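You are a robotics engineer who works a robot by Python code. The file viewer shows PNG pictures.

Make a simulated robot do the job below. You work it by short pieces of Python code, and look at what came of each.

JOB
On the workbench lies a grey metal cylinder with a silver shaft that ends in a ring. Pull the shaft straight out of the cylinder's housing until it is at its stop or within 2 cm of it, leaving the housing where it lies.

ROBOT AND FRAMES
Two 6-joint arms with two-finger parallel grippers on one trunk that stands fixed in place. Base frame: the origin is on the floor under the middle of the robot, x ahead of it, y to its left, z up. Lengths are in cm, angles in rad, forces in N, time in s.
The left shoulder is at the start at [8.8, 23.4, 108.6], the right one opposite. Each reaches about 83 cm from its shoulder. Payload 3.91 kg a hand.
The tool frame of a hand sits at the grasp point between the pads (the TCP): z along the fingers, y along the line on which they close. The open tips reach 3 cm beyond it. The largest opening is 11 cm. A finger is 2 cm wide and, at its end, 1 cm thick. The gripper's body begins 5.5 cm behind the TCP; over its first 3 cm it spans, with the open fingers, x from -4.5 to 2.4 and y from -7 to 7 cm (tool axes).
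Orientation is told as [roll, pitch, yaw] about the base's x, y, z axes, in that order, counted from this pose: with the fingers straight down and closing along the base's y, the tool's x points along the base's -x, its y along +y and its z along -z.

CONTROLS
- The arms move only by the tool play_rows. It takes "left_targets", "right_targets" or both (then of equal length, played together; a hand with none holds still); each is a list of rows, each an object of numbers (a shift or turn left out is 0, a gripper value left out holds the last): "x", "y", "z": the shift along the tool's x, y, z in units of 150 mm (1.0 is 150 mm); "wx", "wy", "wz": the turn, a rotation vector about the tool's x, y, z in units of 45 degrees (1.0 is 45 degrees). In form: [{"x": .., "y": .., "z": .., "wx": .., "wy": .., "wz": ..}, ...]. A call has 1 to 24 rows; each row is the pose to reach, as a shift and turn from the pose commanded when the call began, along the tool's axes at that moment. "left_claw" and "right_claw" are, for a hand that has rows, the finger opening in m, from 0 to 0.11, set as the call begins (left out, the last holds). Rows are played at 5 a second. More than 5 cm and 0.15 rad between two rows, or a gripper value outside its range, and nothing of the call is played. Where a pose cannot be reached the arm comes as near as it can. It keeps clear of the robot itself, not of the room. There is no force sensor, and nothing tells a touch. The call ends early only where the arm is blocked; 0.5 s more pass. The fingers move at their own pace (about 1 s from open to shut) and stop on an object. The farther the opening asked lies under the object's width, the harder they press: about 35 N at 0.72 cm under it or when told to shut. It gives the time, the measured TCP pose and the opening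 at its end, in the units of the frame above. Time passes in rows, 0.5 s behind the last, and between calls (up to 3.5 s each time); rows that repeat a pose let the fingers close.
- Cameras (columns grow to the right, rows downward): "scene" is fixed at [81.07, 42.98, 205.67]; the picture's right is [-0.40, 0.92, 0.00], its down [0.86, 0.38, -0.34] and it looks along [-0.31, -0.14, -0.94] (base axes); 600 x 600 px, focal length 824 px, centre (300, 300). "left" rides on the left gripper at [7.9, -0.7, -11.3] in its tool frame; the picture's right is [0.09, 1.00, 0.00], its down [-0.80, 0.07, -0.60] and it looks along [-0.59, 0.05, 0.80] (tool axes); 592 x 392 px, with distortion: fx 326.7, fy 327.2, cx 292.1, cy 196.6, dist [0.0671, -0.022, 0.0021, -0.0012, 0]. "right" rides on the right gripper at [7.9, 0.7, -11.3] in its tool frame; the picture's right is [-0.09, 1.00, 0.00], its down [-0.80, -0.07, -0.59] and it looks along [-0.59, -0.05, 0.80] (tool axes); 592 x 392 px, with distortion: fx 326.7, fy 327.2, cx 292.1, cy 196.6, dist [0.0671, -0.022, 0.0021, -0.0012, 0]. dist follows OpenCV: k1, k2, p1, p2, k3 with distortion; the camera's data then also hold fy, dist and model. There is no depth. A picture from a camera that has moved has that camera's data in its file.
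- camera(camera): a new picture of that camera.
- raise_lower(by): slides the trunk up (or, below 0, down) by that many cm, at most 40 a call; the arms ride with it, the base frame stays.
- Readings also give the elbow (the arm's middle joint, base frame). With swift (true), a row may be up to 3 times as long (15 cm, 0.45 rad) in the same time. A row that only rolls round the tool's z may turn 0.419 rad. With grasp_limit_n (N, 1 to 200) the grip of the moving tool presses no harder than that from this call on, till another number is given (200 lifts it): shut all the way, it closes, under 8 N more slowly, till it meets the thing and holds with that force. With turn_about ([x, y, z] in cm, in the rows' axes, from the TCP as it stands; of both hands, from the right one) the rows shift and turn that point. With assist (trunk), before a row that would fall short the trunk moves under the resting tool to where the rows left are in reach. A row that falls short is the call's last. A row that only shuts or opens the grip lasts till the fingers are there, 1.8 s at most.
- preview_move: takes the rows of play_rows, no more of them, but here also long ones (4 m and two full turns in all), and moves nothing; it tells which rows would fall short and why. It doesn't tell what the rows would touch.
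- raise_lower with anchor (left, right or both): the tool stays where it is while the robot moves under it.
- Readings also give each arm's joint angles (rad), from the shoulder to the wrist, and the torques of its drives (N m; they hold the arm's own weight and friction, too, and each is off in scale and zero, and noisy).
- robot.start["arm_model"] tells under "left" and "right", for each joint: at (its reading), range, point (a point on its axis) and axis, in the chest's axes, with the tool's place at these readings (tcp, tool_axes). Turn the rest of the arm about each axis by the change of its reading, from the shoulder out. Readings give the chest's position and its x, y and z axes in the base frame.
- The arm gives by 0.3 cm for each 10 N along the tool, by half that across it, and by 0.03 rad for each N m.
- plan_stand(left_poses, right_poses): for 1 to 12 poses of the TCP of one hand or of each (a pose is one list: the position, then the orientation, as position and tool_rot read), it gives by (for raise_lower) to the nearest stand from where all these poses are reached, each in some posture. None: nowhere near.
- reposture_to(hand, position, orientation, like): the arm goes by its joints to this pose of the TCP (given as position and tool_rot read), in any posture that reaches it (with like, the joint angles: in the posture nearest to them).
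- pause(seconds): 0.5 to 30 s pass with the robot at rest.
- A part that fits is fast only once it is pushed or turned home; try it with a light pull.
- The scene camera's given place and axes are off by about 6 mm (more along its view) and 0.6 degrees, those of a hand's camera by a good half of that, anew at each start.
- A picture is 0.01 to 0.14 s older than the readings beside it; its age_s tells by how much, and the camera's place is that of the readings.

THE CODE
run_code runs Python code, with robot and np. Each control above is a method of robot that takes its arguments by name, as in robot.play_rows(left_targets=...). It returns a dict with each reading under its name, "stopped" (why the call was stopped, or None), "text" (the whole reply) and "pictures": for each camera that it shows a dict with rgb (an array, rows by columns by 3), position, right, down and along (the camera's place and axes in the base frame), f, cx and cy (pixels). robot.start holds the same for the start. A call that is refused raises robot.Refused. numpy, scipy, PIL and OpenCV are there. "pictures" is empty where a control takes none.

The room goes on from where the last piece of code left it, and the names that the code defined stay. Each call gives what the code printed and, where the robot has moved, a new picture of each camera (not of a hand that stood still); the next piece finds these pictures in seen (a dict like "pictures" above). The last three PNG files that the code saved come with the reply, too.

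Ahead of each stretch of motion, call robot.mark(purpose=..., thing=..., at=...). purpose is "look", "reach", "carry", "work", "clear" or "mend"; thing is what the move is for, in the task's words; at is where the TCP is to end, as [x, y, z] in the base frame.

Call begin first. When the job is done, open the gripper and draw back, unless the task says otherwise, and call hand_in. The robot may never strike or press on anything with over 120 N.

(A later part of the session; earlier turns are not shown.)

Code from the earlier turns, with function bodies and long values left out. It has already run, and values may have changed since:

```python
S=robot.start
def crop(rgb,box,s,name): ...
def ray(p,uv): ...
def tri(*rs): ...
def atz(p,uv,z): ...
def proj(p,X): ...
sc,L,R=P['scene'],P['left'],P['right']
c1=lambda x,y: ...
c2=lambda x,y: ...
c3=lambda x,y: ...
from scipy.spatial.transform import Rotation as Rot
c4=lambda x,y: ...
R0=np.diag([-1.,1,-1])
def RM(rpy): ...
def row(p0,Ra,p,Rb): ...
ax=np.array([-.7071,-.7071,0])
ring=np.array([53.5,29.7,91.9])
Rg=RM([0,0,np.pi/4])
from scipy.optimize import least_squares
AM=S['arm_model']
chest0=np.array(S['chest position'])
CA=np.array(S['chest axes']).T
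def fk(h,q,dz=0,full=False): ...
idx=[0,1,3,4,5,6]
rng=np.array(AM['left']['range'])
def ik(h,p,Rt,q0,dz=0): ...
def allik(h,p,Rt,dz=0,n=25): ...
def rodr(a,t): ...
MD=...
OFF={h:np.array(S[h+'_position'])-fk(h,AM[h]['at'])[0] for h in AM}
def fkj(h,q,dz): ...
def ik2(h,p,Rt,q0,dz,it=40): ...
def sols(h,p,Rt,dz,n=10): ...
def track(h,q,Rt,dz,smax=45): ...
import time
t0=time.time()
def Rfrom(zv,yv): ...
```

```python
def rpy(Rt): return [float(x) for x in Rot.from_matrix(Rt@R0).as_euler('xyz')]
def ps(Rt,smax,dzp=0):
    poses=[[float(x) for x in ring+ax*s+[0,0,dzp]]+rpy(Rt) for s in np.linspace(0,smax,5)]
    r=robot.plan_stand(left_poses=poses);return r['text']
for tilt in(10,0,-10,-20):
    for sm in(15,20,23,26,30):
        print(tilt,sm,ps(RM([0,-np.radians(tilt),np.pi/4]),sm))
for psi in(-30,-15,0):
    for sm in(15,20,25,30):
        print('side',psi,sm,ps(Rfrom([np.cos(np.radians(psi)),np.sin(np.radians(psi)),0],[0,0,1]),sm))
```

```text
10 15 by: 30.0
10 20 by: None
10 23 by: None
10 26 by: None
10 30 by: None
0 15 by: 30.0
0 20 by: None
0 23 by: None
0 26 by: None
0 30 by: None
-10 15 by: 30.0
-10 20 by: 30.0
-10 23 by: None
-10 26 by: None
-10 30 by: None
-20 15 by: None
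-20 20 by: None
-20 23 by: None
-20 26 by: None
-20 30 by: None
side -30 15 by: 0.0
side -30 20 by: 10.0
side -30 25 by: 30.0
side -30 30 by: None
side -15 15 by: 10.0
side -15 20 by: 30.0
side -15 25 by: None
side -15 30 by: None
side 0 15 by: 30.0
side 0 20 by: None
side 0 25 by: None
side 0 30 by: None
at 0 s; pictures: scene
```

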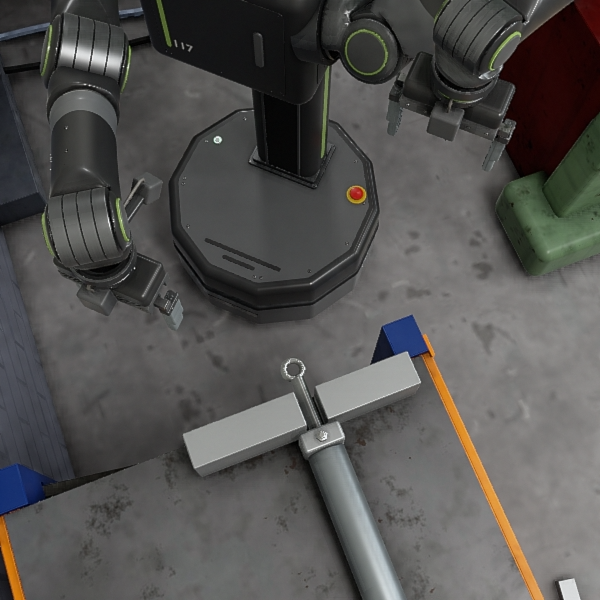

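```python
res=[]
def tryit(h,name,Rt,dzs,thr=20):
    for dz in dzs:
        for q in sols(h,ring,Rt,dz,8):
            sm,ql=track(h,q,Rt,dz)
            if sm>=thr:
                res.append((h,name,dz,sm,q,ql,Rt))
                print(h,name,dz,'smax',sm,q[idx],ql[idx],'elb',fkj(h,q,dz)[3][2].round(0),fkj(h,ql,dz)[3][2].round(0))
for psi in(45,60,75,90,105):
    tryit('right',f'side{psi}',Rfrom([np.cos(np.radians(psi)),np.sin(np.radians(psi)),0],[0,0,1]),(-55,-45,-35,-25,-15,0,20),10)
for psi in(-30,-15,0,20):
    tryit('left',f'side{psi}',Rfrom([np.cos(np.radians(psi)),np.sin(np.radians(psi)),0],[0,0,1]),(-55,-45,-35,-25,-15,0),15)
for h in('right','left'):
  for tilt in(0,30,45,60,75,90,110):
    for dy in((0,15) if h=='right' else (0,-15)):
      tryit(h,f'tilt{tilt},{dy}',RM([0,-np.radians(tilt),np.pi/4+np.radians(dy)]),(-55,-45,-35,-25,-15),10)
```

```text
right side45 -55 smax 27.5 [ 2.16 -0.27  0.75  0.3  -1.03  1.94] [ 2.05 -0.09  1.83  0.46 -1.97  2.2 ] elb [34. -1. 69.] [38. -7. 69.]
right side60 -55 smax 45.0 [ 2.12 -0.21  0.73  0.69 -0.94  1.67] [ 2.17  0.48  2.07  1.32 -1.83  2.69] elb [36. -3. 69.] [ 37. -25.  78.]
right side60 -55 smax 45.0 [ 2.12 -0.21  0.73 -2.46  0.94 -1.47] [ 2.17  0.48  2.07 -1.82  1.83 -0.45] elb [36. -3. 69.] [ 37. -25.  78.]
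right side60 -45 smax 32.5 [ 1.77 -0.36  1.14  0.45 -1.06  1.68] [ 1.8  -0.08  2.25  0.75 -2.    2.34] elb [38. -1. 67.] [42. -9. 72.]
right side60 -45 smax 32.5 [ 1.77 -0.36  1.14 -2.69  1.06 -1.46] [ 1.8  -0.08  2.25 -2.39  2.   -0.8 ] elb [38. -1. 68.] [42. -9. 72.]
right side75 -55 smax 45.0 [ 2.15 -0.15  0.53  1.18 -0.9   1.27] [ 2.04  0.55  2.05  1.49 -1.51  2.57] elb [36. -4. 71.] [ 39. -28.  75.]
right side75 -55 smax 45.0 [ 2.16 -0.15  0.52 -1.96  0.9  -1.88] [ 2.04  0.55  2.05 -1.66  1.51 -0.57] elb [36. -4. 71.] [ 39. -28.  75.]
right side75 -45 smax 45.0 [ 1.78 -0.28  1.02  0.89 -1.    1.41] [ 1.87  0.55  2.4   1.44 -1.49  2.77] elb [39. -3. 69.] [ 41. -30.  79.]
right side75 -45 smax 45.0 [ 1.78 -0.28  1.02 -2.25  1.   -1.73] [ 1.87  0.55  2.4  -1.7   1.49 -0.37] elb [39. -3. 69.] [ 41. -30.  79.]
right side90 -45 smax 45.0 [ 1.85 -0.22  0.77  1.36 -1.02  1.05] [ 1.72  0.57  2.34  1.59 -1.2   2.53] elb [40. -5. 72.] [ 43. -32.  75.]
right side90 -45 smax 45.0 [ 1.85 -0.22  0.77 -1.78  1.02 -2.09] [ 1.72  0.57  2.34 -1.55  1.2  -0.61] elb [40. -5. 72.] [ 43. -32.  75.]
right side90 -35 smax 37.5 [ 1.54 -0.34  1.05  1.18 -1.07  1.05] [ 1.38  0.06  2.48  1.29 -1.53  2.27] elb [39. -4. 71.] [ 44. -18.  69.]
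right side90 -35 smax 37.5 [ 1.54 -0.34  1.06 -1.97  1.07 -2.09] [ 1.38  0.06  2.48 -1.85  1.53 -0.87] elb [39. -4. 71.] [ 44. -18.  69.]
right side105 -35 smax 42.5 [ 1.68 -0.27  0.71  1.61 -1.19  0.71] [ 1.34  0.27  2.47  1.65 -1.2   2.19] elb [40. -5. 76.] [ 45. -25.  69.]
right side105 -35 smax 42.5 [ 1.68 -0.27  0.71 -1.54  1.19 -2.44] [ 1.34  0.27  2.47 -1.5   1.2  -0.96] elb [40. -5. 76.] [ 45. -25.  69.]
left side-30 -55 smax 20.0 [ 1.61  0.97  1.56  1.23 -1.47 -1.34] [ 1.88  0.69  1.98  1.04 -1.94 -0.85] elb [36. 45. 63.] [40. 35. 70.]
left side-30 -55 smax 20.0 [ 1.61  0.97  1.56 -1.91  1.47  1.8 ] [ 1.88  0.69  1.98 -2.1   1.94  2.29] elb [36. 45. 63.] [40. 35. 70.]
left side-30 -45 smax 22.5 [ 1.24  1.13  1.86  1.32 -1.22 -1.22] [ 1.72  0.67  2.35  1.08 -2.01 -0.62] elb [32. 51. 66.] [41. 36. 75.]
left side-30 -45 smax 22.5 [ 1.24  1.13  1.86 -1.82  1.22  1.92] [ 1.72  0.67  2.35 -2.06  2.01  2.53] elb [32. 51. 66.] [41. 36. 75.]
left side-30 -35 smax 15.0 [ 0.85  1.29  2.07  1.29 -0.88 -1.13] [ 1.18  1.05  2.5   1.08 -1.45 -0.65] elb [24. 55. 71.] [33. 50. 73.]
left side-30 -35 smax 15.0 [ 0.85  1.29  2.08 -1.85  0.88  2.02] [ 1.18  1.05  2.5  -2.06  1.45  2.49] elb [24. 55. 71.] [33. 50. 73.]
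left side-30 0 smax 15.0 [ 0.01  0.75  2.07  1.24 -0.4  -1.96] [-0.19  0.3   2.49  0.79 -0.73 -1.88] elb [11. 48. 83.] [ 3. 34. 75.]
left side-30 0 smax 15.0 [ 0.01  0.75  2.07 -1.91  0.4   1.19] [-0.19  0.3   2.49 -2.35  0.73  1.27] elb [11. 48. 83.] [ 3. 34. 75.]
right tilt45,15 -35 smax 10.0 [ 2.07 -0.31  0.6   0.67 -1.55  0.01] [ 1.82 -0.34  1.27  0.61 -1.98  0.22] elb [35. -1. 86.] [38. -2. 79.]
right tilt60,0 -45 smax 12.5 [ 2.23 -0.28  0.54  0.51 -1.39  0.26] [ 1.99 -0.27  1.32  0.46 -1.93  0.43] elb [32. -0. 81.] [37. -2. 75.]
right tilt60,0 -45 smax 12.5 [ 2.23 -0.27  0.54 -2.63  1.39 -2.88] [ 1.99 -0.27  1.32 -2.69  1.93 -2.71] elb [32. -0. 81.] [37. -2. 75.]
right tilt60,15 -45 smax 17.5 [ 2.2  -0.22  0.51  0.77 -1.34  0.01] [ 1.92 -0.17  1.5   0.78 -1.96  0.42] elb [34. -2. 81.] [39. -6. 74.]
right tilt75,0 -45 smax 17.5 [ 1.98 -0.35  0.95  0.27 -1.33  0.33] [ 1.84 -0.34  1.71  0.27 -1.97  0.42] elb [36. -0. 74.] [38. -1. 70.]
right tilt75,15 -45 smax 25.0 [ 1.95 -0.29  0.93  0.59 -1.25  0.11] [ 1.82 -0.15  1.92  0.77 -2.    0.59] elb [37. -2. 74.] [41. -7. 72.]
right tilt90,0 -55 smax 27.5 [ 2.16 -0.27  0.75  0.3  -1.03  0.36] [ 2.05 -0.09  1.83  0.46 -1.97  0.63] elb [34. -1. 69.] [38. -7. 69.]
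right tilt90,15 -55 smax 45.0 [ 2.12 -0.21  0.73  0.69 -0.94  0.1 ] [ 2.17  0.48  2.07  1.32 -1.83  1.12] elb [36. -3. 69.] [ 37. -25.  78.]
right tilt90,15 -45 smax 32.5 [ 1.77 -0.36  1.14  0.45 -1.06  0.11] [ 1.8  -0.08  2.25  0.75 -2.    0.77] elb [38. -1. 68.] [42. -9. 72.]
right tilt110,0 -55 smax 35.0 [ 1.94 -0.38  0.97 -0.02 -0.75  0.46] [ 2.   -0.1   2.17  0.27 -1.97  0.63] elb [36.  0. 62.] [39. -7. 68.]
right tilt110,15 -55 smax 45.0 [ 1.91 -0.31  0.95  0.47 -0.64  0.17] [ 2.07  0.4   2.3   0.94 -1.76  1.16] elb [37. -2. 62.] [ 39. -23.  75.]
right tilt110,15 -55 smax 45.0 [ 1.91 -0.31  0.96 -2.68  0.64 -2.98] [ 2.07  0.4   2.3  -2.2   1.76 -1.98] elb [37. -2. 62.] [ 39. -23.  75.]
left tilt75,0 -25 smax 10.0 [ 1.07  0.08  2.17 -0.92 -2.    0.05] [ 1.09 -0.4   2.3  -1.4  -1.8  -0.22] elb [41. 21. 68.] [36.  6. 68.]
left tilt90,0 -45 smax 20.0 [ 1.5   0.24  1.89 -0.82 -1.92 -0.  ] [ 1.7  -0.36  2.02 -1.54 -1.88 -0.38] elb [45. 23. 64.] [38.  2. 66.]
left tilt90,0 -35 smax 12.5 [ 1.22  0.13  2.1  -0.92 -1.83  0.  ] [ 1.3  -0.4   2.24 -1.43 -1.65 -0.3 ] elb [43. 22. 64.] [37.  4. 64.]
left tilt110,0 -55 smax 25.0 [ 1.58  0.3   1.77 -0.77 -1.55  0.03] [ 1.85 -0.36  1.91 -1.44 -1.64 -0.36] elb [45. 24. 58.] [37.  1. 60.]
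left tilt110,0 -45 smax 15.0 [ 1.31  0.21  2.02 -0.85 -1.52  0.03] [ 1.43 -0.35  2.18 -1.32 -1.42 -0.33] elb [44. 24. 57.] [39.  5. 58.]
left tilt110,-15 -55 smax 27.5 [ 1.57  0.43  1.87 -0.4  -1.63  0.1 ] [ 1.94 -0.35  2.01 -1.24 -1.82 -0.39] elb [45. 29. 58.] [36.  1. 62.]
left tilt110,-15 -45 smax 17.5 [ 1.3   0.37  2.12 -0.47 -1.62  0.12] [ 1.51 -0.34  2.31 -1.11 -1.62 -0.42] elb [44. 29. 58.] [39.  4. 60.]
left tilt110,-15 -35 smax 10.0 [ 1.    0.26  2.29 -0.57 -1.48  0.14] [ 1.07 -0.26  2.46 -0.89 -1.41 -0.28] elb [40. 28. 57.] [38. 10. 57.]
at 0 s; pictures: none, as the robot has not moved
```

```python
print('post corners',tri(ray(sc,c4(667,80)),ray(L,c2(606,62))),tri(ray(sc,c4(806,155)),ray(L,c2(897,105))))
for n,uv in dict(greenA=(497,195),greenB=(530,275),greenC=(545,175),redA=(505,148),redB=(520,178),redC=(600,60)).items():
    print(n,[atz(sc,uv,z) for z in(0,15,60,90)])
for tilt in(85,90,95):
  for dy in(10,15):
    Rt=RM([0,-np.radians(tilt),np.pi/4+np.radians(dy)])
    for dz in(-46,-50,-54):
        q,ok=ik2('right',ring-Rt[:,2]*1,Rt,[2,-.25,0,.9,.6,-1,.1],dz)
        qs=[q]
        for s in np.arange(2.5,45,2.5):
            q,ok=ik2('right',ring-Rt[:,2]*1+ax*s,Rt,q,dz)
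            if not ok:break
            qs.append(q)
        qs=np.array(qs);print(tilt,dy,dz,'smax',2.5*(len(qs)-1),qs.min(0)[idx],qs.max(0)[idx])
Rt=RM([0,-np.pi/2,np.radians(60)])
for sm in(20,25,30,35,40):
    poses=[[float(x) for x in ring-Rt[:,2]+ax*s]+rpy(Rt) for s in np.linspace(0,sm,6)]
    print(sm,robot.plan_stand(right_poses=poses)['text'])
crop(sc['rgb'],(360,0,600,300),3,'c1.png')
```

```text
post corners (array([41.62, 38.88, 89.41]), [0.03, 0.03]) (array([42.35, 46.39, 88.95]), [0.19, 0.19])
greenA [array([-37.21,  50.89,   0.  ]), array([-28.58,  50.31,  15.  ]), array([-2.7 , 48.58, 60.  ]), array([14.55, 47.43, 90.  ])]
greenB [array([-18.1 ,  66.82,   0.  ]), array([-10.87,  65.08,  15.  ]), array([10.83, 59.87, 60.  ]), array([25.3 , 56.39, 90.  ])]
greenC [array([-48.55,  61.17,   0.  ]), array([-39.1 ,  59.84,  15.  ]), array([-10.74,  55.86,  60.  ]), array([ 8.17, 53.21, 90.  ])]
redA [array([-52.23,  48.09,   0.  ]), array([-42.51,  47.72,  15.  ]), array([-13.34,  46.6 ,  60.  ]), array([ 6.1 , 45.85, 90.  ])]
redB [array([-44.83,  55.05,   0.  ]), array([-35.65,  54.17,  15.  ]), array([-8.1 , 51.53, 60.  ]), array([10.26, 49.77, 90.  ])]
redC [array([-91.74,  64.23,   0.  ]), array([-79.14,  62.68,  15.  ]), array([-41.33,  58.03,  60.  ]), array([-16.12,  54.93,  90.  ])]
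85 10 -46 smax 25.0 [ 1.74 -0.35  1.12  0.35 -1.99  0.2 ] [ 1.85 -0.2   2.03  0.54 -1.19  0.56]
85 10 -50 smax 30.0 [ 1.85 -0.28  0.98  0.43 -2.01  0.22] [ 1.98 -0.    2.02  0.79 -1.15  0.77]
85 10 -54 smax 42.5 [ 1.97 -0.22  0.78  0.52 -1.99  0.2 ] [ 2.19  0.4   2.04  1.29 -1.09  1.12]
85 15 -46 smax 32.5 [ 1.72 -0.32  1.1   0.47 -2.01  0.13] [ 1.87  0.02  2.19  0.92 -1.16  0.86]
85 15 -50 smax 42.5 [ 1.84 -0.25  0.95  0.55 -1.94  0.14] [ 2.09  0.42  2.18  1.36 -1.12  1.18]
85 15 -54 smax 42.5 [ 1.95 -0.2   0.76  0.63 -1.89  0.1 ] [ 2.15  0.43  2.04  1.35 -1.06  1.09]
90 10 -46 smax 27.5 [ 1.68 -0.39  1.18  0.29 -2.    0.2 ] [ 1.79 -0.2   2.14  0.52 -1.12  0.59]
90 10 -50 smax 30.0 [ 1.8  -0.31  1.05  0.37 -1.98  0.22] [ 1.92 -0.04  2.07  0.69 -1.09  0.74]
90 10 -54 smax 42.5 [ 1.92 -0.24  0.88  0.45 -1.97  0.22] [ 2.17  0.39  2.1   1.21 -1.04  1.13]
90 15 -46 smax 42.5 [ 1.67 -0.35  1.16  0.42 -1.99  0.13] [ 2.02  0.38  2.38  1.27 -1.09  1.28]
90 15 -50 smax 42.5 [ 1.79 -0.28  1.03  0.49 -1.92  0.15] [ 2.07  0.41  2.25  1.28 -1.06  1.19]
90 15 -54 smax 42.5 [ 1.9  -0.22  0.86  0.57 -1.86  0.13] [ 2.13  0.43  2.1   1.27 -1.01  1.11]
95 10 -46 smax 0.0 [ 1.73 -0.4   1.22  0.28 -1.04  0.18] [ 1.73 -0.4   1.22  0.28 -1.04  0.18]
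95 10 -50 smax 32.5 [ 1.75 -0.34  1.1   0.31 -1.98  0.23] [ 1.92 -0.01  2.18  0.68 -1.02  0.79]
95 10 -54 smax 42.5 [ 1.87 -0.27  0.95  0.39 -1.95  0.24] [ 2.15  0.38  2.17  1.13 -0.97  1.13]
95 15 -46 smax 42.5 [ 1.61 -0.39  1.21  0.36 -1.98  0.12] [ 2.    0.36  2.44  1.18 -1.01  1.28]
95 15 -50 smax 42.5 [ 1.73 -0.31  1.09  0.44 -1.9   0.15] [ 2.05  0.4   2.31  1.19 -0.99  1.2 ]
95 15 -54 smax 42.5 [ 1.85 -0.25  0.93  0.51 -1.83  0.15] [ 2.1   0.42  2.16  1.19 -0.94  1.12]
solution.py:74: UserWarning: Gimbal lock detected. Setting third angle to zero since it is not possible to uniquely determine all angles.
20 by: None
25 by: None
30 by: None
35 by: None
40 by: None
at 0 s; pictures: scene, c1.png
```

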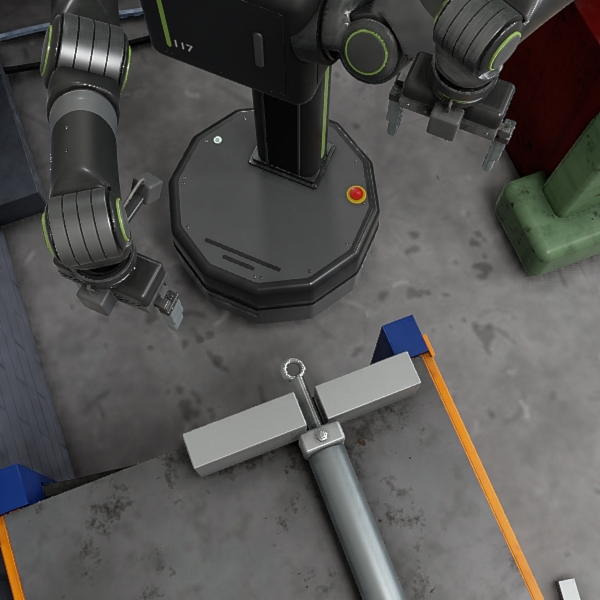

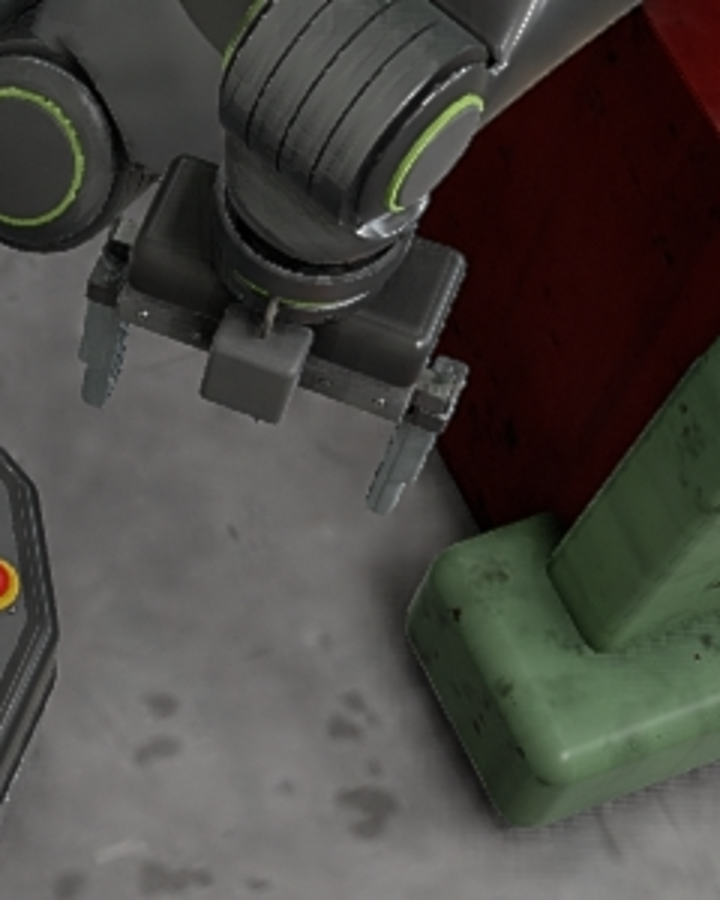

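```python
rp=np.array(S['right_position']);rR=RM(S['right_tool_rot'])
for tilt,dy,dz in((88,15,-51),(85,15,-52),(88,12,-54)):
    Rt=RM([0,-np.radians(tilt),np.pi/4+np.radians(dy)])
    up=np.array([0,0,-dz]);G=ring-Rt[:,2]
    rows=[row(rp,rR,G+ax*8+up,Rt),row(rp,rR,G+up,Rt)]+[row(rp,rR,G+ax*s+up,Rt) for s in range(3,45,3)]
    print(tilt,dy,dz,robot.preview_move(right_targets=rows)['text'])
    print(robot.plan_stand(right_poses=[[float(x) for x in G+ax*s+[0,0,30]]+rpy(Rt) for s in(0,10,20,30,35)])['text'])
```

```text
88 15 -51 right hand would fall short: row 1, 2 (row 1: joint 5 at its end (1 is at the shoulder); short by 32.2 cm and 1.78 rad; another posture of the arm reaches the last pose; with assist the robot looks for a place from which the rows are in reach)
by: None
85 15 -52 right hand would fall short: row 1, 2 (row 1: joint 5 at its end (1 is at the shoulder); short by 33.0 cm and 1.728 rad; another posture of the arm reaches the last pose; with assist the robot looks for a place from which the rows are in reach)
by: None
88 12 -54 right hand would fall short: row 1, 2 (row 1: joint 5 at its end (1 is at the shoulder); short by 34.7 cm and 1.763 rad; another posture of the arm reaches the last pose; with assist the robot looks for a place from which the rows are in reach)
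by: None
at 0 s; pictures: scene
```

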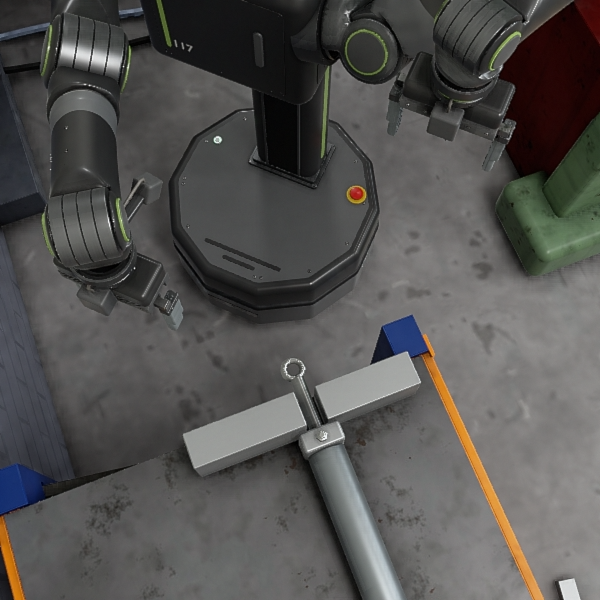

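```python
q0=np.array(AM['right']['at'])
for tilt,dy,dz in((88,15,-51),(88,12,-54)):
    Rt=RM([0,-np.radians(tilt),np.pi/4+np.radians(dy)])
    up=np.array([0,0,-dz]);G=ring-Rt[:,2]
    q1,ok=ik2('right',G+ax*8,Rt,[2,-.25,0,.9,.6,-1,.1],dz);print(q1,ok)
    way=[fkj('right',q0+(q1-q0)*t,0)[:2] for t in np.linspace(0,1,9)[1:]]
    rows=[row(rp,rR,*w) for w in way]+[row(rp,rR,G+up,Rt)]+[row(rp,rR,G+ax*s+up,Rt) for s in range(3,45,3)]
    print([w[0] for w in way])
    print(tilt,dy,dz,robot.preview_move(right_targets=rows)['text'])
    for s in(0,10,20,30):
        print(s,robot.plan_stand(right_poses=[[float(x) for x in G+ax*s+[0,0,30]]+rpy(Rt)])['text'])
```

```text
[ 1.86 -0.24  0.    1.36  0.53 -1.36  0.27] True
[array([ 60.27,  13.92, 117.82]), array([ 60.69,  16.64, 120.81]), array([ 60.38,  19.1 , 124.22]), array([ 59.29,  21.15, 127.93]), array([ 57.41,  22.68, 131.82]), array([ 54.76,  23.58, 135.73]), array([ 51.38,  23.77, 139.49]), array([ 47.34,  23.18, 142.93])]
88 15 -51 every row is in reach
0 by: None
10 by: -20.0
20 by: -20.0
30 by: -20.0
[ 1.96 -0.2   0.    1.27  0.52 -1.35  0.31] True
[array([ 60.26,  13.73, 118.25]), array([ 60.71,  16.28, 121.68]), array([ 60.43,  18.61, 125.51]), array([ 59.38,  20.59, 129.63]), array([ 57.51,  22.12, 133.89]), array([ 54.85,  23.12, 138.14]), array([ 51.42,  23.5 , 142.21]), array([ 47.3 ,  23.2 , 145.93])]
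88 12 -54 right hand would fall short: row 9 (row 9: the arm would meet the robot's body; short by 2.5 cm and 0.0 rad; another posture of the arm reaches the last pose; with assist the robot looks for a place from which the rows are in reach)
0 by: None
10 by: -20.0
20 by: -20.0
30 by: -20.0
at 0 s; pictures: scene
```

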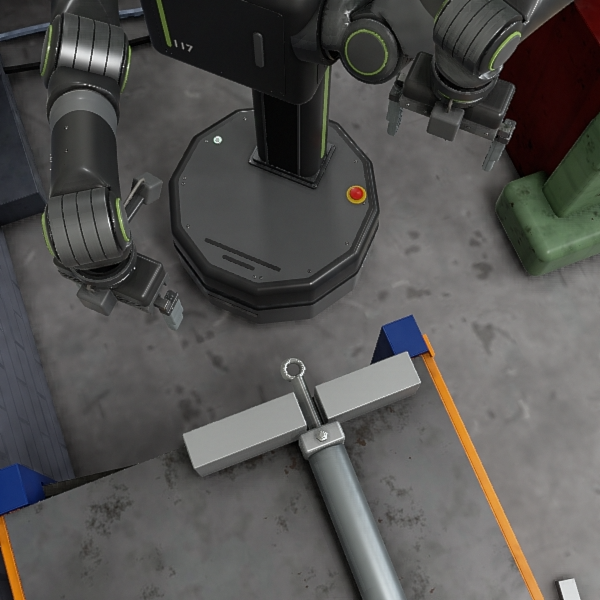

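```python
lat=np.array([-.7071,.7071,0])
def probe(Rt,dz):
    up=np.array([0,0,-dz]);G=ring-Rt[:,2]
    q1,ok=ik2('right',G+ax*8,Rt,[2,-.25,0,.9,.6,-1,.1],dz)
    way=[fkj('right',q0+(q1-q0)*t,0)[:2] for t in np.linspace(0,1,6)[1:]]
    base=[row(rp,rR,*w) for w in way]
    out=[]
    for d in(-ax,lat,np.array([0,0,1.]),np.array([0,0,-1.])):
        rows=base+[row(rp,rR,G+up+d*k,Rt) for k in(0,.5,1,1.5,2,3)]
        t=robot.preview_move(right_targets=rows)['text'];out.append(t.replace('right hand would fall short: ','')[:62])
    rows=base+[row(rp,rR,G+ax*s+up,Rt) for s in range(0,45,3)]
    out.append(robot.preview_move(right_targets=rows)['text'].replace('right hand would fall short: ','')[:70])
    return out
for tilt,dy,dz in((88,15,-47),(88,15,-49),(88,15,-51),(84,15,-49),(88,20,-46),(88,20,-49),(82,20,-47)):
    Rt=RM([0,-np.radians(tilt),np.pi/4+np.radians(dy)])
    print(tilt,dy,dz);[print('   ',x) for x in probe(Rt,dz)]
```

```text
88 15 -47
    row 8, 9, 10, 11 (row 8: the arm would meet the robot's body; 
    row 7, 8, 9, 10, 11 (row 7: the arm would meet the robot's bod
    every row is in reach
    row 8, 9, 10, 11 (row 8: the arm would meet the robot's body; 
    every row is in reach
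88 15 -49
    row 8, 9, 10, 11 (row 8: the arm would meet the robot's body; 
    row 8, 9, 10, 11 (row 8: the arm would meet the robot's body; 
    row 10, 11 (row 10: the arm would meet the robot's body; short
    row 11 (row 11: the arm would meet the robot's body; short by 
    every row is in reach
88 15 -51
    row 8, 9, 10, 11 (row 8: the arm would meet the robot's body; 
    row 7, 8, 9, 10, 11 (row 7: the arm would meet the robot's bod
    row 8, 9, 10, 11 (row 8: the arm would meet the robot's body; 
    every row is in reach
    every row is in reach
84 15 -49
    row 8, 9, 10, 11 (row 8: the arm would meet the robot's body; 
    row 7, 8, 9, 10, 11 (row 7: the arm would meet the robot's bod
    row 9, 10, 11 (row 9: the arm would meet the robot's body; sho
    row 11 (row 11: the arm would meet the robot's body; short by 
    every row is in reach
88 20 -46
    every row is in reach
    row 10, 11 (row 10: the arm would meet the robot's body; short
    every row is in reach
    every row is in reach
    every row is in reach
88 20 -49
    row 11 (row 11: the arm would meet the robot's body; short by 
    row 10, 11 (row 10: the arm would meet the robot's body; short
    every row is in reach
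    every row is in reach
    every row is in reach
82 20 -47
    row 11 (row 11: the arm would meet the robot's body; short by 
    row 10, 11 (row 10: the arm would meet the robot's body; short
    every row is in reach
    every row is in reach
    every row is in reach
at 0 s; pictures: scene
```

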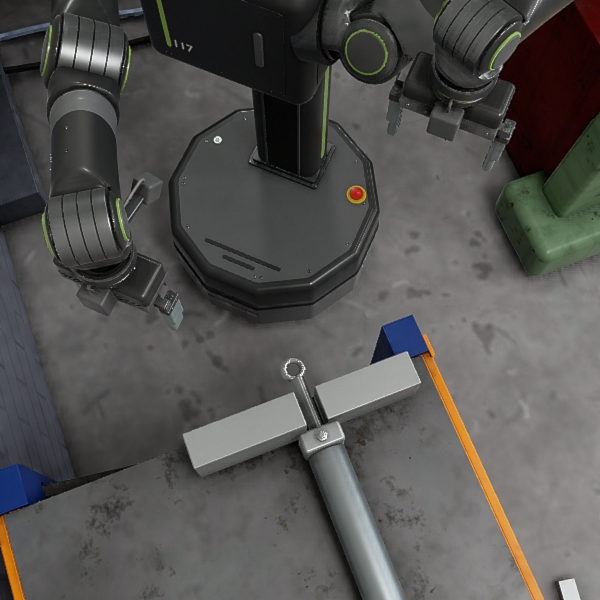

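```python
Rt=RM([0,-np.radians(88),np.radians(65)]);DZ=-46
G=ring-Rt[:,2]*1.3;pre=G-Rt[:,2]*7
q1,ok=ik2('right',pre,Rt,[2,-.25,0,.9,.6,-1,.1],DZ);print(q1,ok,pre)
def ease(n,a=.2):
    t=np.linspace(0,1,201);v=np.minimum(1,np.minimum(t+.03,1.03-t)/a);c=np.r_[0,np.cumsum((v[1:]+v[:-1])/2)];c/=c[-1]
    return np.interp(np.linspace(0,1,n+1)[1:],t,c)
way=[fkj('right',q0+(q1-q0)*t,0)[:2] for t in ease(17)]
way[-1]=(pre+[0,0,-DZ],Rt)
pv=(rp,rR);mx=0
for w in way:
    mx=max(mx,np.linalg.norm(Rot.from_matrix(pv[1].T@w[1]).as_rotvec()));pv=w
print('max step',mx)
rows=[row(rp,rR,*w) for w in way]
t=robot.preview_move(right_targets=rows)['text'];print(t)
if 'every row' in t:
    robot.mark(purpose='reach',thing='ring of the shaft',at=[float(x) for x in way[-1][0]])
    r=robot.play_rows(right_targets=rows,right_claw=0.065);print(r['text'])
    cp,cR=way[-1]
```

```text
[ 1.7  -0.25  0.    1.43  0.62 -1.32  0.14] True [49.99 22.18 92.19]
max step 0.12761517476149398
every row is in reach
time: 4.6
left_position: [27.7, 37.87, 121.3]
left_tool_rot: [-0.002, 0.001, 0.0]
left_gripper_width: 11.02
left_joint angles: [0.522, 2.412, 0.0, 1.955, -0.609, 1.766, -2.752]
left_joint torques: [1.67, 7.02, 1.18, -6.06, 0.04, 0.1, 0.01]
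left_elbow: [0.87, 46.98, 133.56]
right_position: [49.69, 21.9, 138.24]
right_tool_rot: [0.138, -1.537, 0.995]
right_gripper_width: 6.52
right_joint angles: [1.689, -0.253, 0.0, 1.454, 0.616, -1.332, 0.15]
right_joint torques: [11.19, 5.11, -0.24, 1.64, -0.13, 0.97, -0.11]
right_elbow: [39.89, -5.47, 111.46]
right joints allow a turn about the tool's z of: [2.793, -3.142]
trunk travel left (down, up): [-57.9, 36.1]
chest position: [0.39, 0.27, 108.48]
chest axes: [[1.0, 0.0, -0.003], [0.0, 1.0, -0.0024], [0.003, 0.0024, 1.0]]
at 5 s; pictures: scene, right
```

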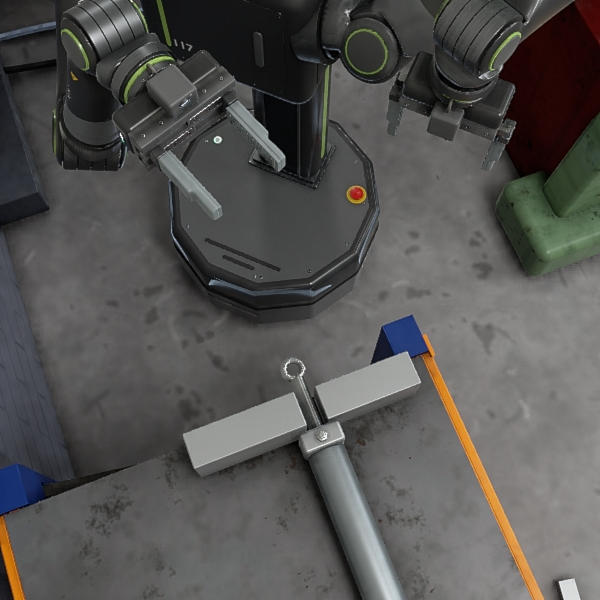

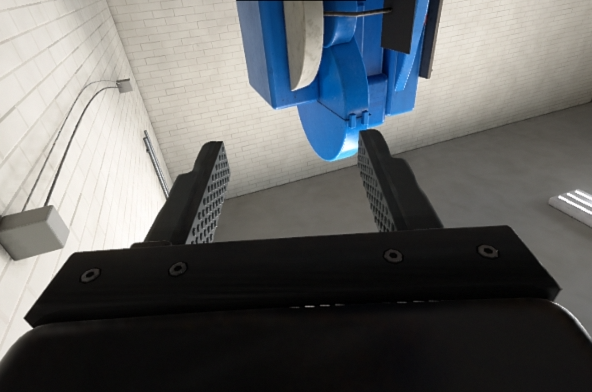

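```python
robot.mark(purpose='reach',thing='ring of the shaft',at=[float(x) for x in pre])
r=robot.raise_lower(by=-23);print(r['text'])
```

```text
time: 7.9
left_position: [27.6, 37.93, 98.28]
left_tool_rot: [-0.002, 0.001, 0.0]
left_gripper_width: 11.02
left_joint angles: [0.522, 2.409, 0.0, 1.957, -0.611, 1.766, -2.751]
left_joint torques: [2.0, 6.18, 1.11, -5.91, -0.01, 0.25, 0.0]
left_elbow: [0.92, 47.31, 110.2]
right_position: [49.66, 21.81, 115.18]
right_tool_rot: [0.143, -1.536, 0.988]
right_gripper_width: 6.52
right_joint angles: [1.688, -0.253, 0.0, 1.45, 0.618, -1.33, 0.147]
right_joint torques: [10.95, 4.1, -0.31, 1.91, -0.16, 0.99, -0.17]
right_elbow: [39.95, -5.29, 88.59]
trunk travel left (down, up): [-34.9, 59.1]
chest position: [0.24, 0.1, 85.51]
chest axes: [[1.0, 0.0, -0.003], [0.0, 1.0, -0.0025], [0.003, 0.0025, 1.0]]
at 8 s; pictures: scene, right, left
```

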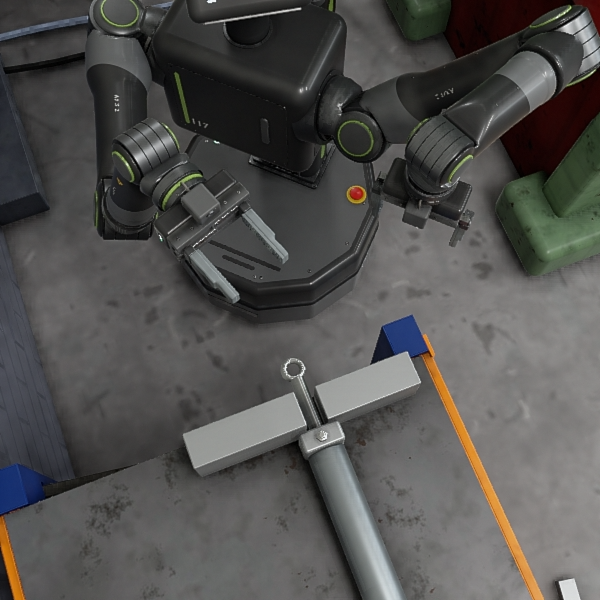

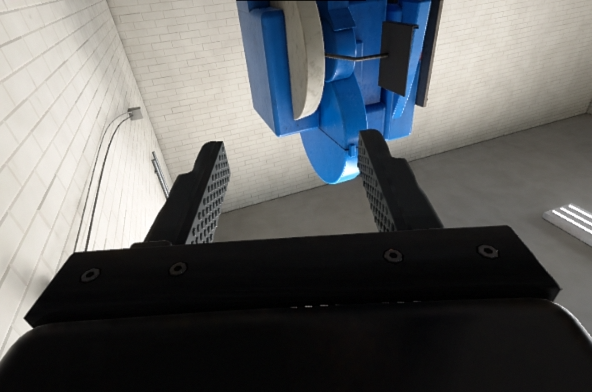

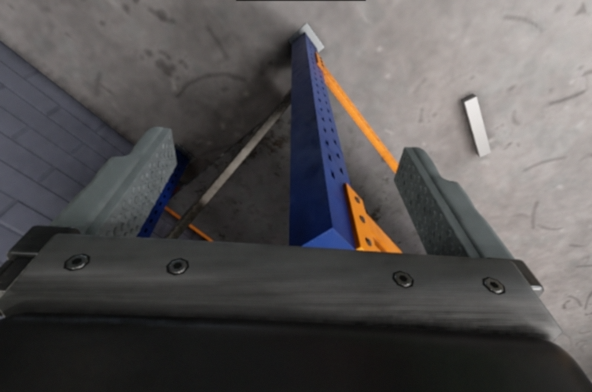

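```python
c=atz(seen['left'],(332,228),89.2);print('post near corner',c)
if c[0]>36.5:
    r=robot.raise_lower(by=-23);print(r['text'])
```

```text
post near corner [37.83 42.05 89.2 ]
time: 11.3
left_position: [27.61, 37.82, 75.33]
left_tool_rot: [-0.002, 0.001, 0.002]
left_gripper_width: 11.02
left_joint angles: [0.517, 2.412, 0.0, 1.95, -0.609, 1.768, -2.758]
left_joint torques: [2.15, 6.44, 0.9, -5.22, -0.02, 0.08, 0.06]
left_elbow: [0.98, 47.2, 87.52]
right_position: [49.7, 21.79, 91.98]
right_tool_rot: [0.147, -1.536, 0.986]
right_gripper_width: 6.52
right_joint angles: [1.691, -0.251, 0.0, 1.449, 0.62, -1.328, 0.148]
right_joint torques: [10.62, 4.33, -0.17, 1.93, -0.17, 1.02, -0.14]
right_elbow: [39.79, -5.41, 65.31]
trunk travel left (down, up): [-11.9, 82.1]
chest position: [0.19, 0.19, 62.41]
chest axes: [[1.0, 0.0, -0.0031], [0.0, 1.0, -0.0025], [0.0031, 0.0025, 1.0]]
at 11 s; pictures: scene, right, left
```

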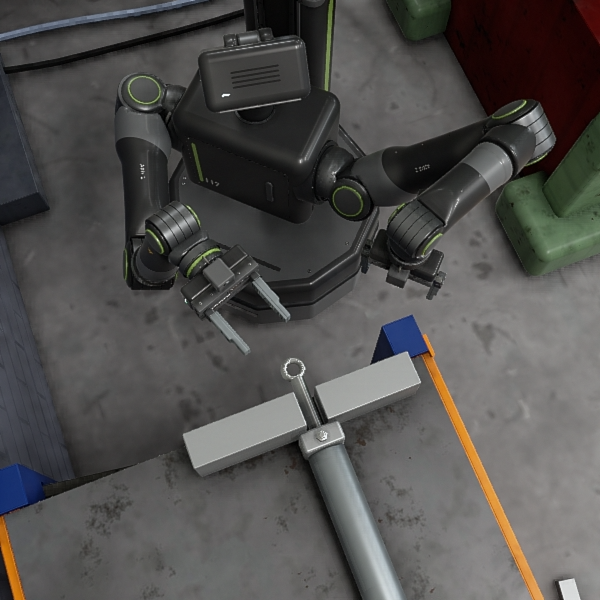

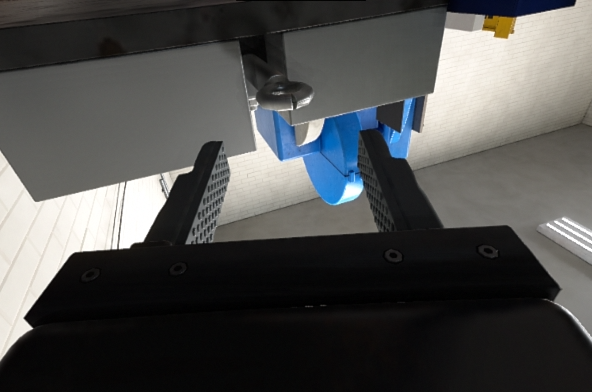

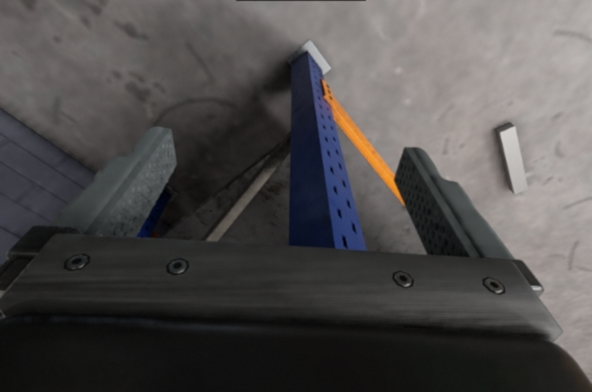

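```python
A=seen;rA=r
def gam(rgb,g=.6): return (255*(rgb/255.)**g).astype(np.uint8)
crop(gam(A['right']['rgb']),(190,20,400,180),5,'c2.png')
crop(A['scene']['rgb'],(190,260,350,420),6,'c1.png')
print({a:b for a,b in A['right'].items() if a!='rgb'})
print(proj(A['right'],ring))
pm=np.array(r['right_position']);Rm=RM(r['right_tool_rot'])
print(Rm,cR)
for sy in(1,-1):
    tip=pm+Rm@[0,sy*3.75,3];print('tip scene',(proj(sc,tip)+.5-[190,260])*6)
    for sx in(1,-1):
        tip=pm+Rm@[sx,sy*3.26,3];print('tip hand',sy,sx,(proj(A['right'],tip)+.5-[190,20])*5)
```

```text
{'position': array([44.05, 11.69, 84.82]), 'right': array([-0.9 ,  0.42,  0.09]), 'down': array([-0.17, -0.54,  0.82]), 'along': array([0.4 , 0.72, 0.56]), 'f': 326.7, 'cx': 292.1, 'cy': 196.6, 'fy': 327.2, 'dist': array([ 0.07, -0.02,  0.  , -0.  ,  0.  ]), 'model': 'radial', 'age_s': 0.04}
[288.94 108.08]
[[-0.02 -0.91  0.42]
 [-0.03  0.42  0.91]
 [-1.    0.01 -0.03]] [[-0.01 -0.91  0.42]
 [-0.03  0.42  0.91]
 [-1.    0.   -0.03]]
tip scene [580.43 380.5 ]
tip hand 1 1 [838.77 519.48]
tip hand 1 -1 [832.38 706.4 ]
tip scene [343.03 577.63]
tip hand -1 1 [147.79 576.01]
tip hand -1 -1 [191.59 755.21]
at 11 s; pictures: c2.png, c1.png
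```

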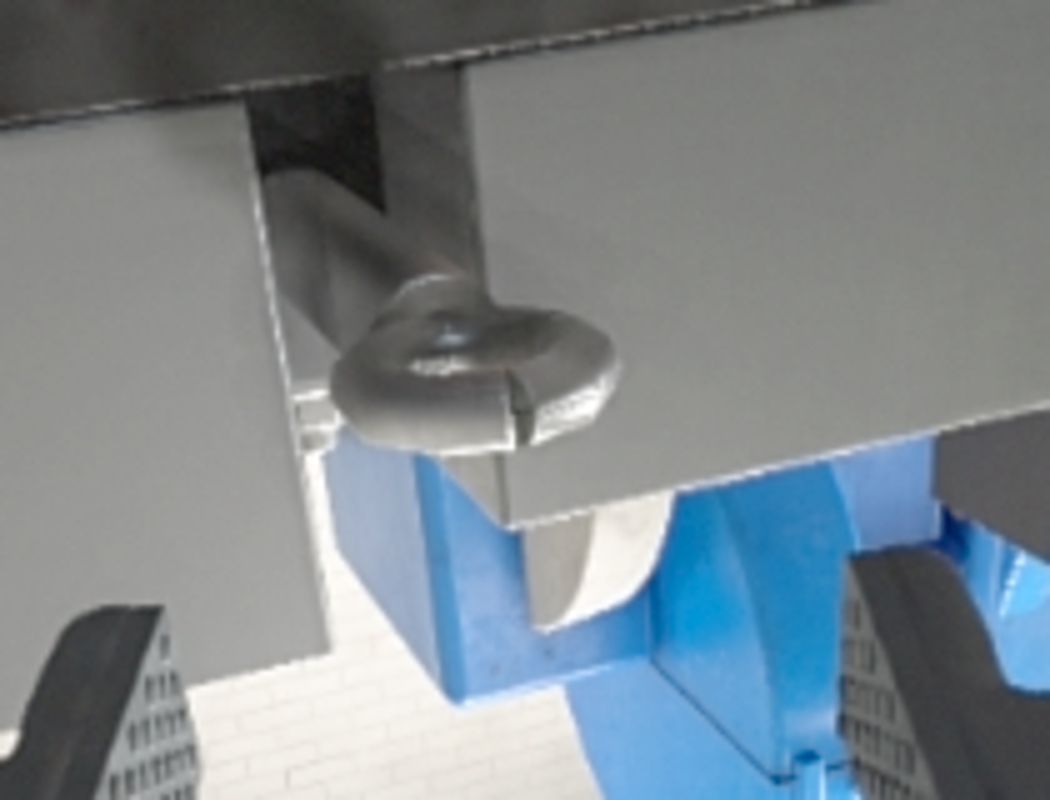

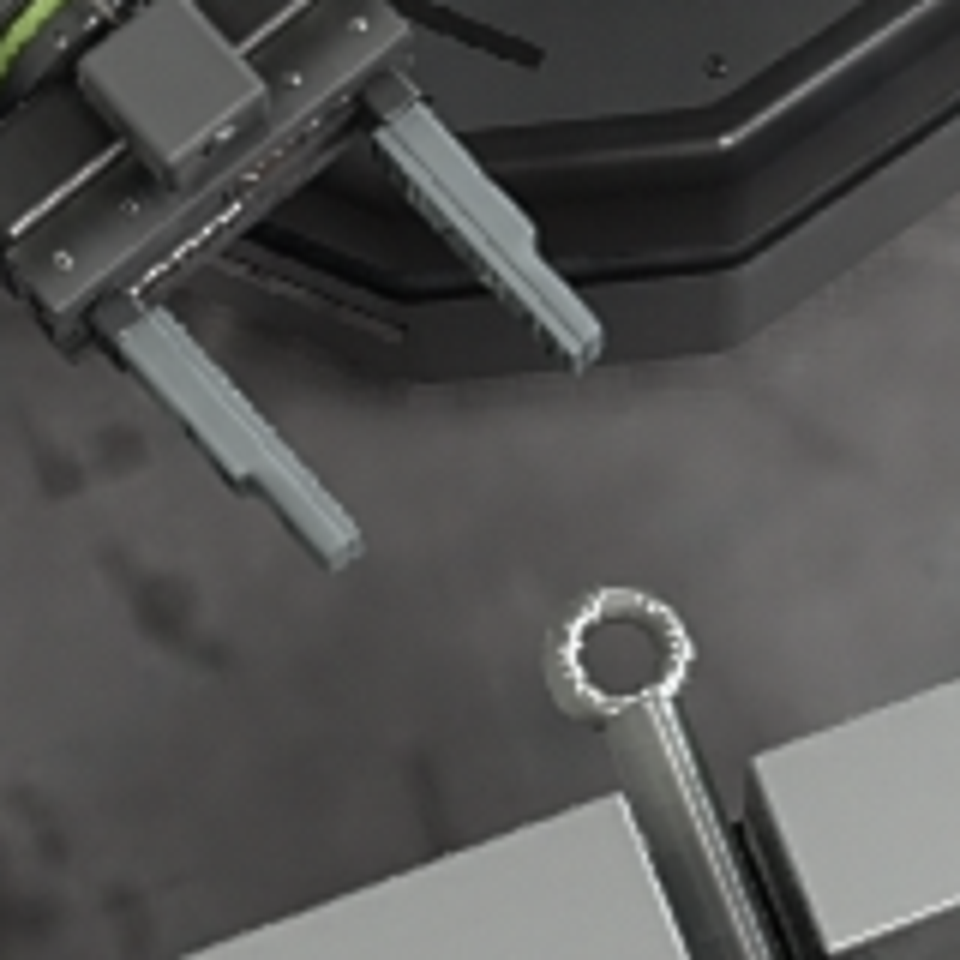

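```python
h2=lambda x,y:np.array((190+x/5-.5,20+y/5-.5))
s1=lambda x,y:np.array((190+x/6-.5,260+y/6-.5))
H=A['right']
for ho,so in(((0,0),(0,0)),((2,3.5),(.5,-4.6)),((0,0),(.5,-4.6))):
    X,e=tri(ray(H,h2(477,378)-ho),ray(sc,s1(620,657)-so))
    print('ring',X,e,'in tool',Rm.T@(X-pm))
    d=np.linalg.norm(X-H['position']);a=np.arccos(ray(H,h2(331,385))[1]@ray(H,h2(622,365))[1]);print('  dia',2*d*np.sin(a/2))
    B1=tri(ray(H,h2(511,529)-ho),ray(sc,s1(753,760)-so));B2=tri(ray(H,h2(329,652)-ho),ray(sc,s1(620,794)-so))
    B3=tri(ray(H,np.array((433,92))-ho),ray(sc,np.array(c4(742,154))-so));B4=tri(ray(H,np.array((36,201))-ho),ray(sc,np.array(c4(69,403))-so))
    print('  ',B1,B2,B3,B4,np.degrees(np.arctan2(*(B3[0]-B4[0])[1::-1])))
print(robot.preview_move(right_targets=[row(pm,Rm,pm+Rm[:,2]*k,Rm) for k in(5,6,7,7.5,8,9)])['text'])
```

```text
ring [53.46 29.61 91.06] [0.16, 0.16] in tool [ 0.62 -0.09  8.7 ]
  dia 3.578647455014777
   (array([55.4 , 33.84, 94.94]), [0.16, 0.16]) (array([57.64, 31.48, 96.23]), [0.18, 0.18]) (array([45.85, 43.66, 95.13]), [0.32, 0.32]) (array([68.6 , 20.54, 96.23]), [0.12, 0.12]) 134.53289917375062
ring [53.92 29.88 90.94] [0.01, 0.01] in tool [ 0.72 -0.39  9.14]
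  dia 3.6453842551808924
   (array([55.84, 34.08, 94.76]), [0.01, 0.01]) (array([58.1 , 31.73, 96.1 ]), [0.04, 0.04]) (array([46.23, 43.83, 94.82]), [0.16, 0.16]) (array([69.17, 20.75, 96.21]), [0.13, 0.13]) 134.83359344893645
ring [53.91 29.93 91.17] [0.08, 0.08] in tool [ 0.49 -0.36  9.18]
  dia 3.6634545461904615
   (array([55.83, 34.14, 95.07]), [0.08, 0.08]) (array([58.11, 31.8 , 96.45]), [0.03, 0.03]) (array([46.15, 43.83, 95.08]), [0.01, 0.01]) (array([69.21, 20.78, 96.51]), [0.1, 0.1]) 135.01835480772047
every row is in reach
at 11 s; pictures: scene
```

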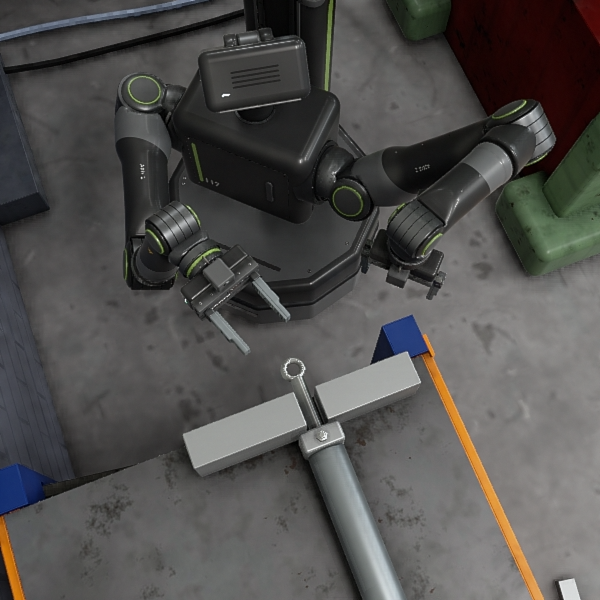

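```python
d=np.array([0.6,-0.28,7.65])
tgt=pm+Rm@d;print(tgt)
robot.mark(purpose='reach',thing='ring of the shaft',at=[float(x) for x in tgt])
rows=[dict(x=float(d[0]*min(1,t*1.4)/15),y=float(d[1]*min(1,t*1.4)/15),z=float(d[2]*t/15)) for t in ease(7,.3)]
r=robot.play_rows(right_targets=rows,right_claw=0.058);print(r['text'])
B=r['pictures'] or {}
```

```text
[53.18 28.58 91.12]
time: 13.0
left_position: [27.6, 37.82, 75.29]
left_tool_rot: [-0.002, 0.001, 0.0]
left_gripper_width: 11.02
left_joint angles: [0.517, 2.412, 0.0, 1.95, -0.611, 1.766, -2.758]
left_joint torques: [1.53, 6.97, 0.87, -5.72, 0.04, 0.14, 0.05]
left_elbow: [0.9, 47.15, 87.23]
right_position: [53.2, 28.6, 91.41]
right_tool_rot: [0.032, -1.538, 1.103]
right_gripper_width: 5.8
right_joint angles: [1.777, -0.312, 0.0, 1.127, 0.609, -1.089, 0.042]
right_joint torques: [10.64, 5.52, -0.28, 2.95, -0.15, 0.92, -0.16]
right_elbow: [38.5, -2.86, 67.61]
right joints allow a turn about the tool's z of: [2.967, -2.967]
trunk travel left (down, up): [-11.9, 82.1]
chest position: [0.19, 0.21, 62.41]
chest axes: [[1.0, 0.0, -0.003], [0.0, 1.0, -0.0027], [0.003, 0.0027, 1.0]]
at 13 s; pictures: scene, right
```

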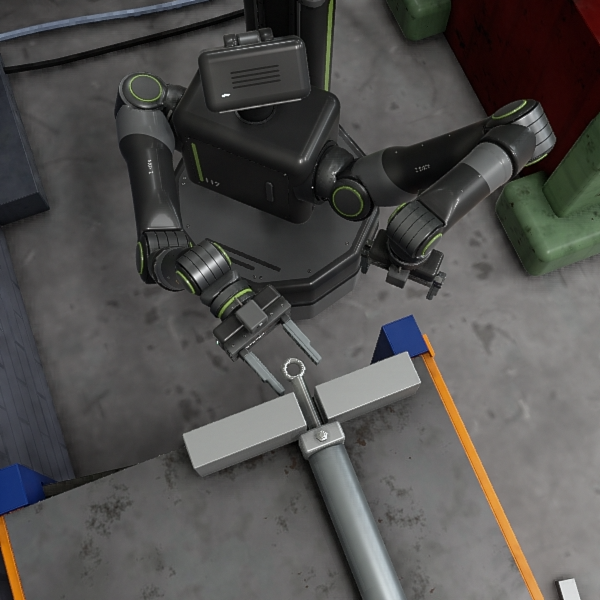

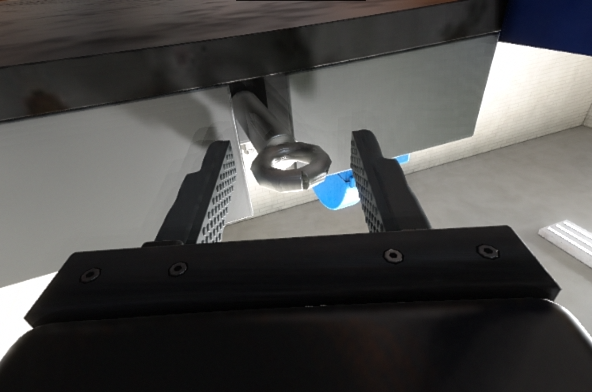

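```python
B=seen;rB=r
crop(gam(B['right']['rgb']),(190,70,400,230),5,'c2.png')
crop(B['scene']['rgb'],(230,300,350,420),8,'c1.png')
pm=np.array(r['right_position']);Rm=RM(r['right_tool_rot'])
for X in([0,0,1.3],[0,1.8,1.3],[0,-1.8,1.3]): print((proj(B['right'],pm+Rm@X)+[2,3.5]+.5-[190,70])*5)
```

```text
[525.78 546.13]
[725.9  531.09]
[328.03 560.88]
at 13 s; pictures: c2.png, c1.png
```

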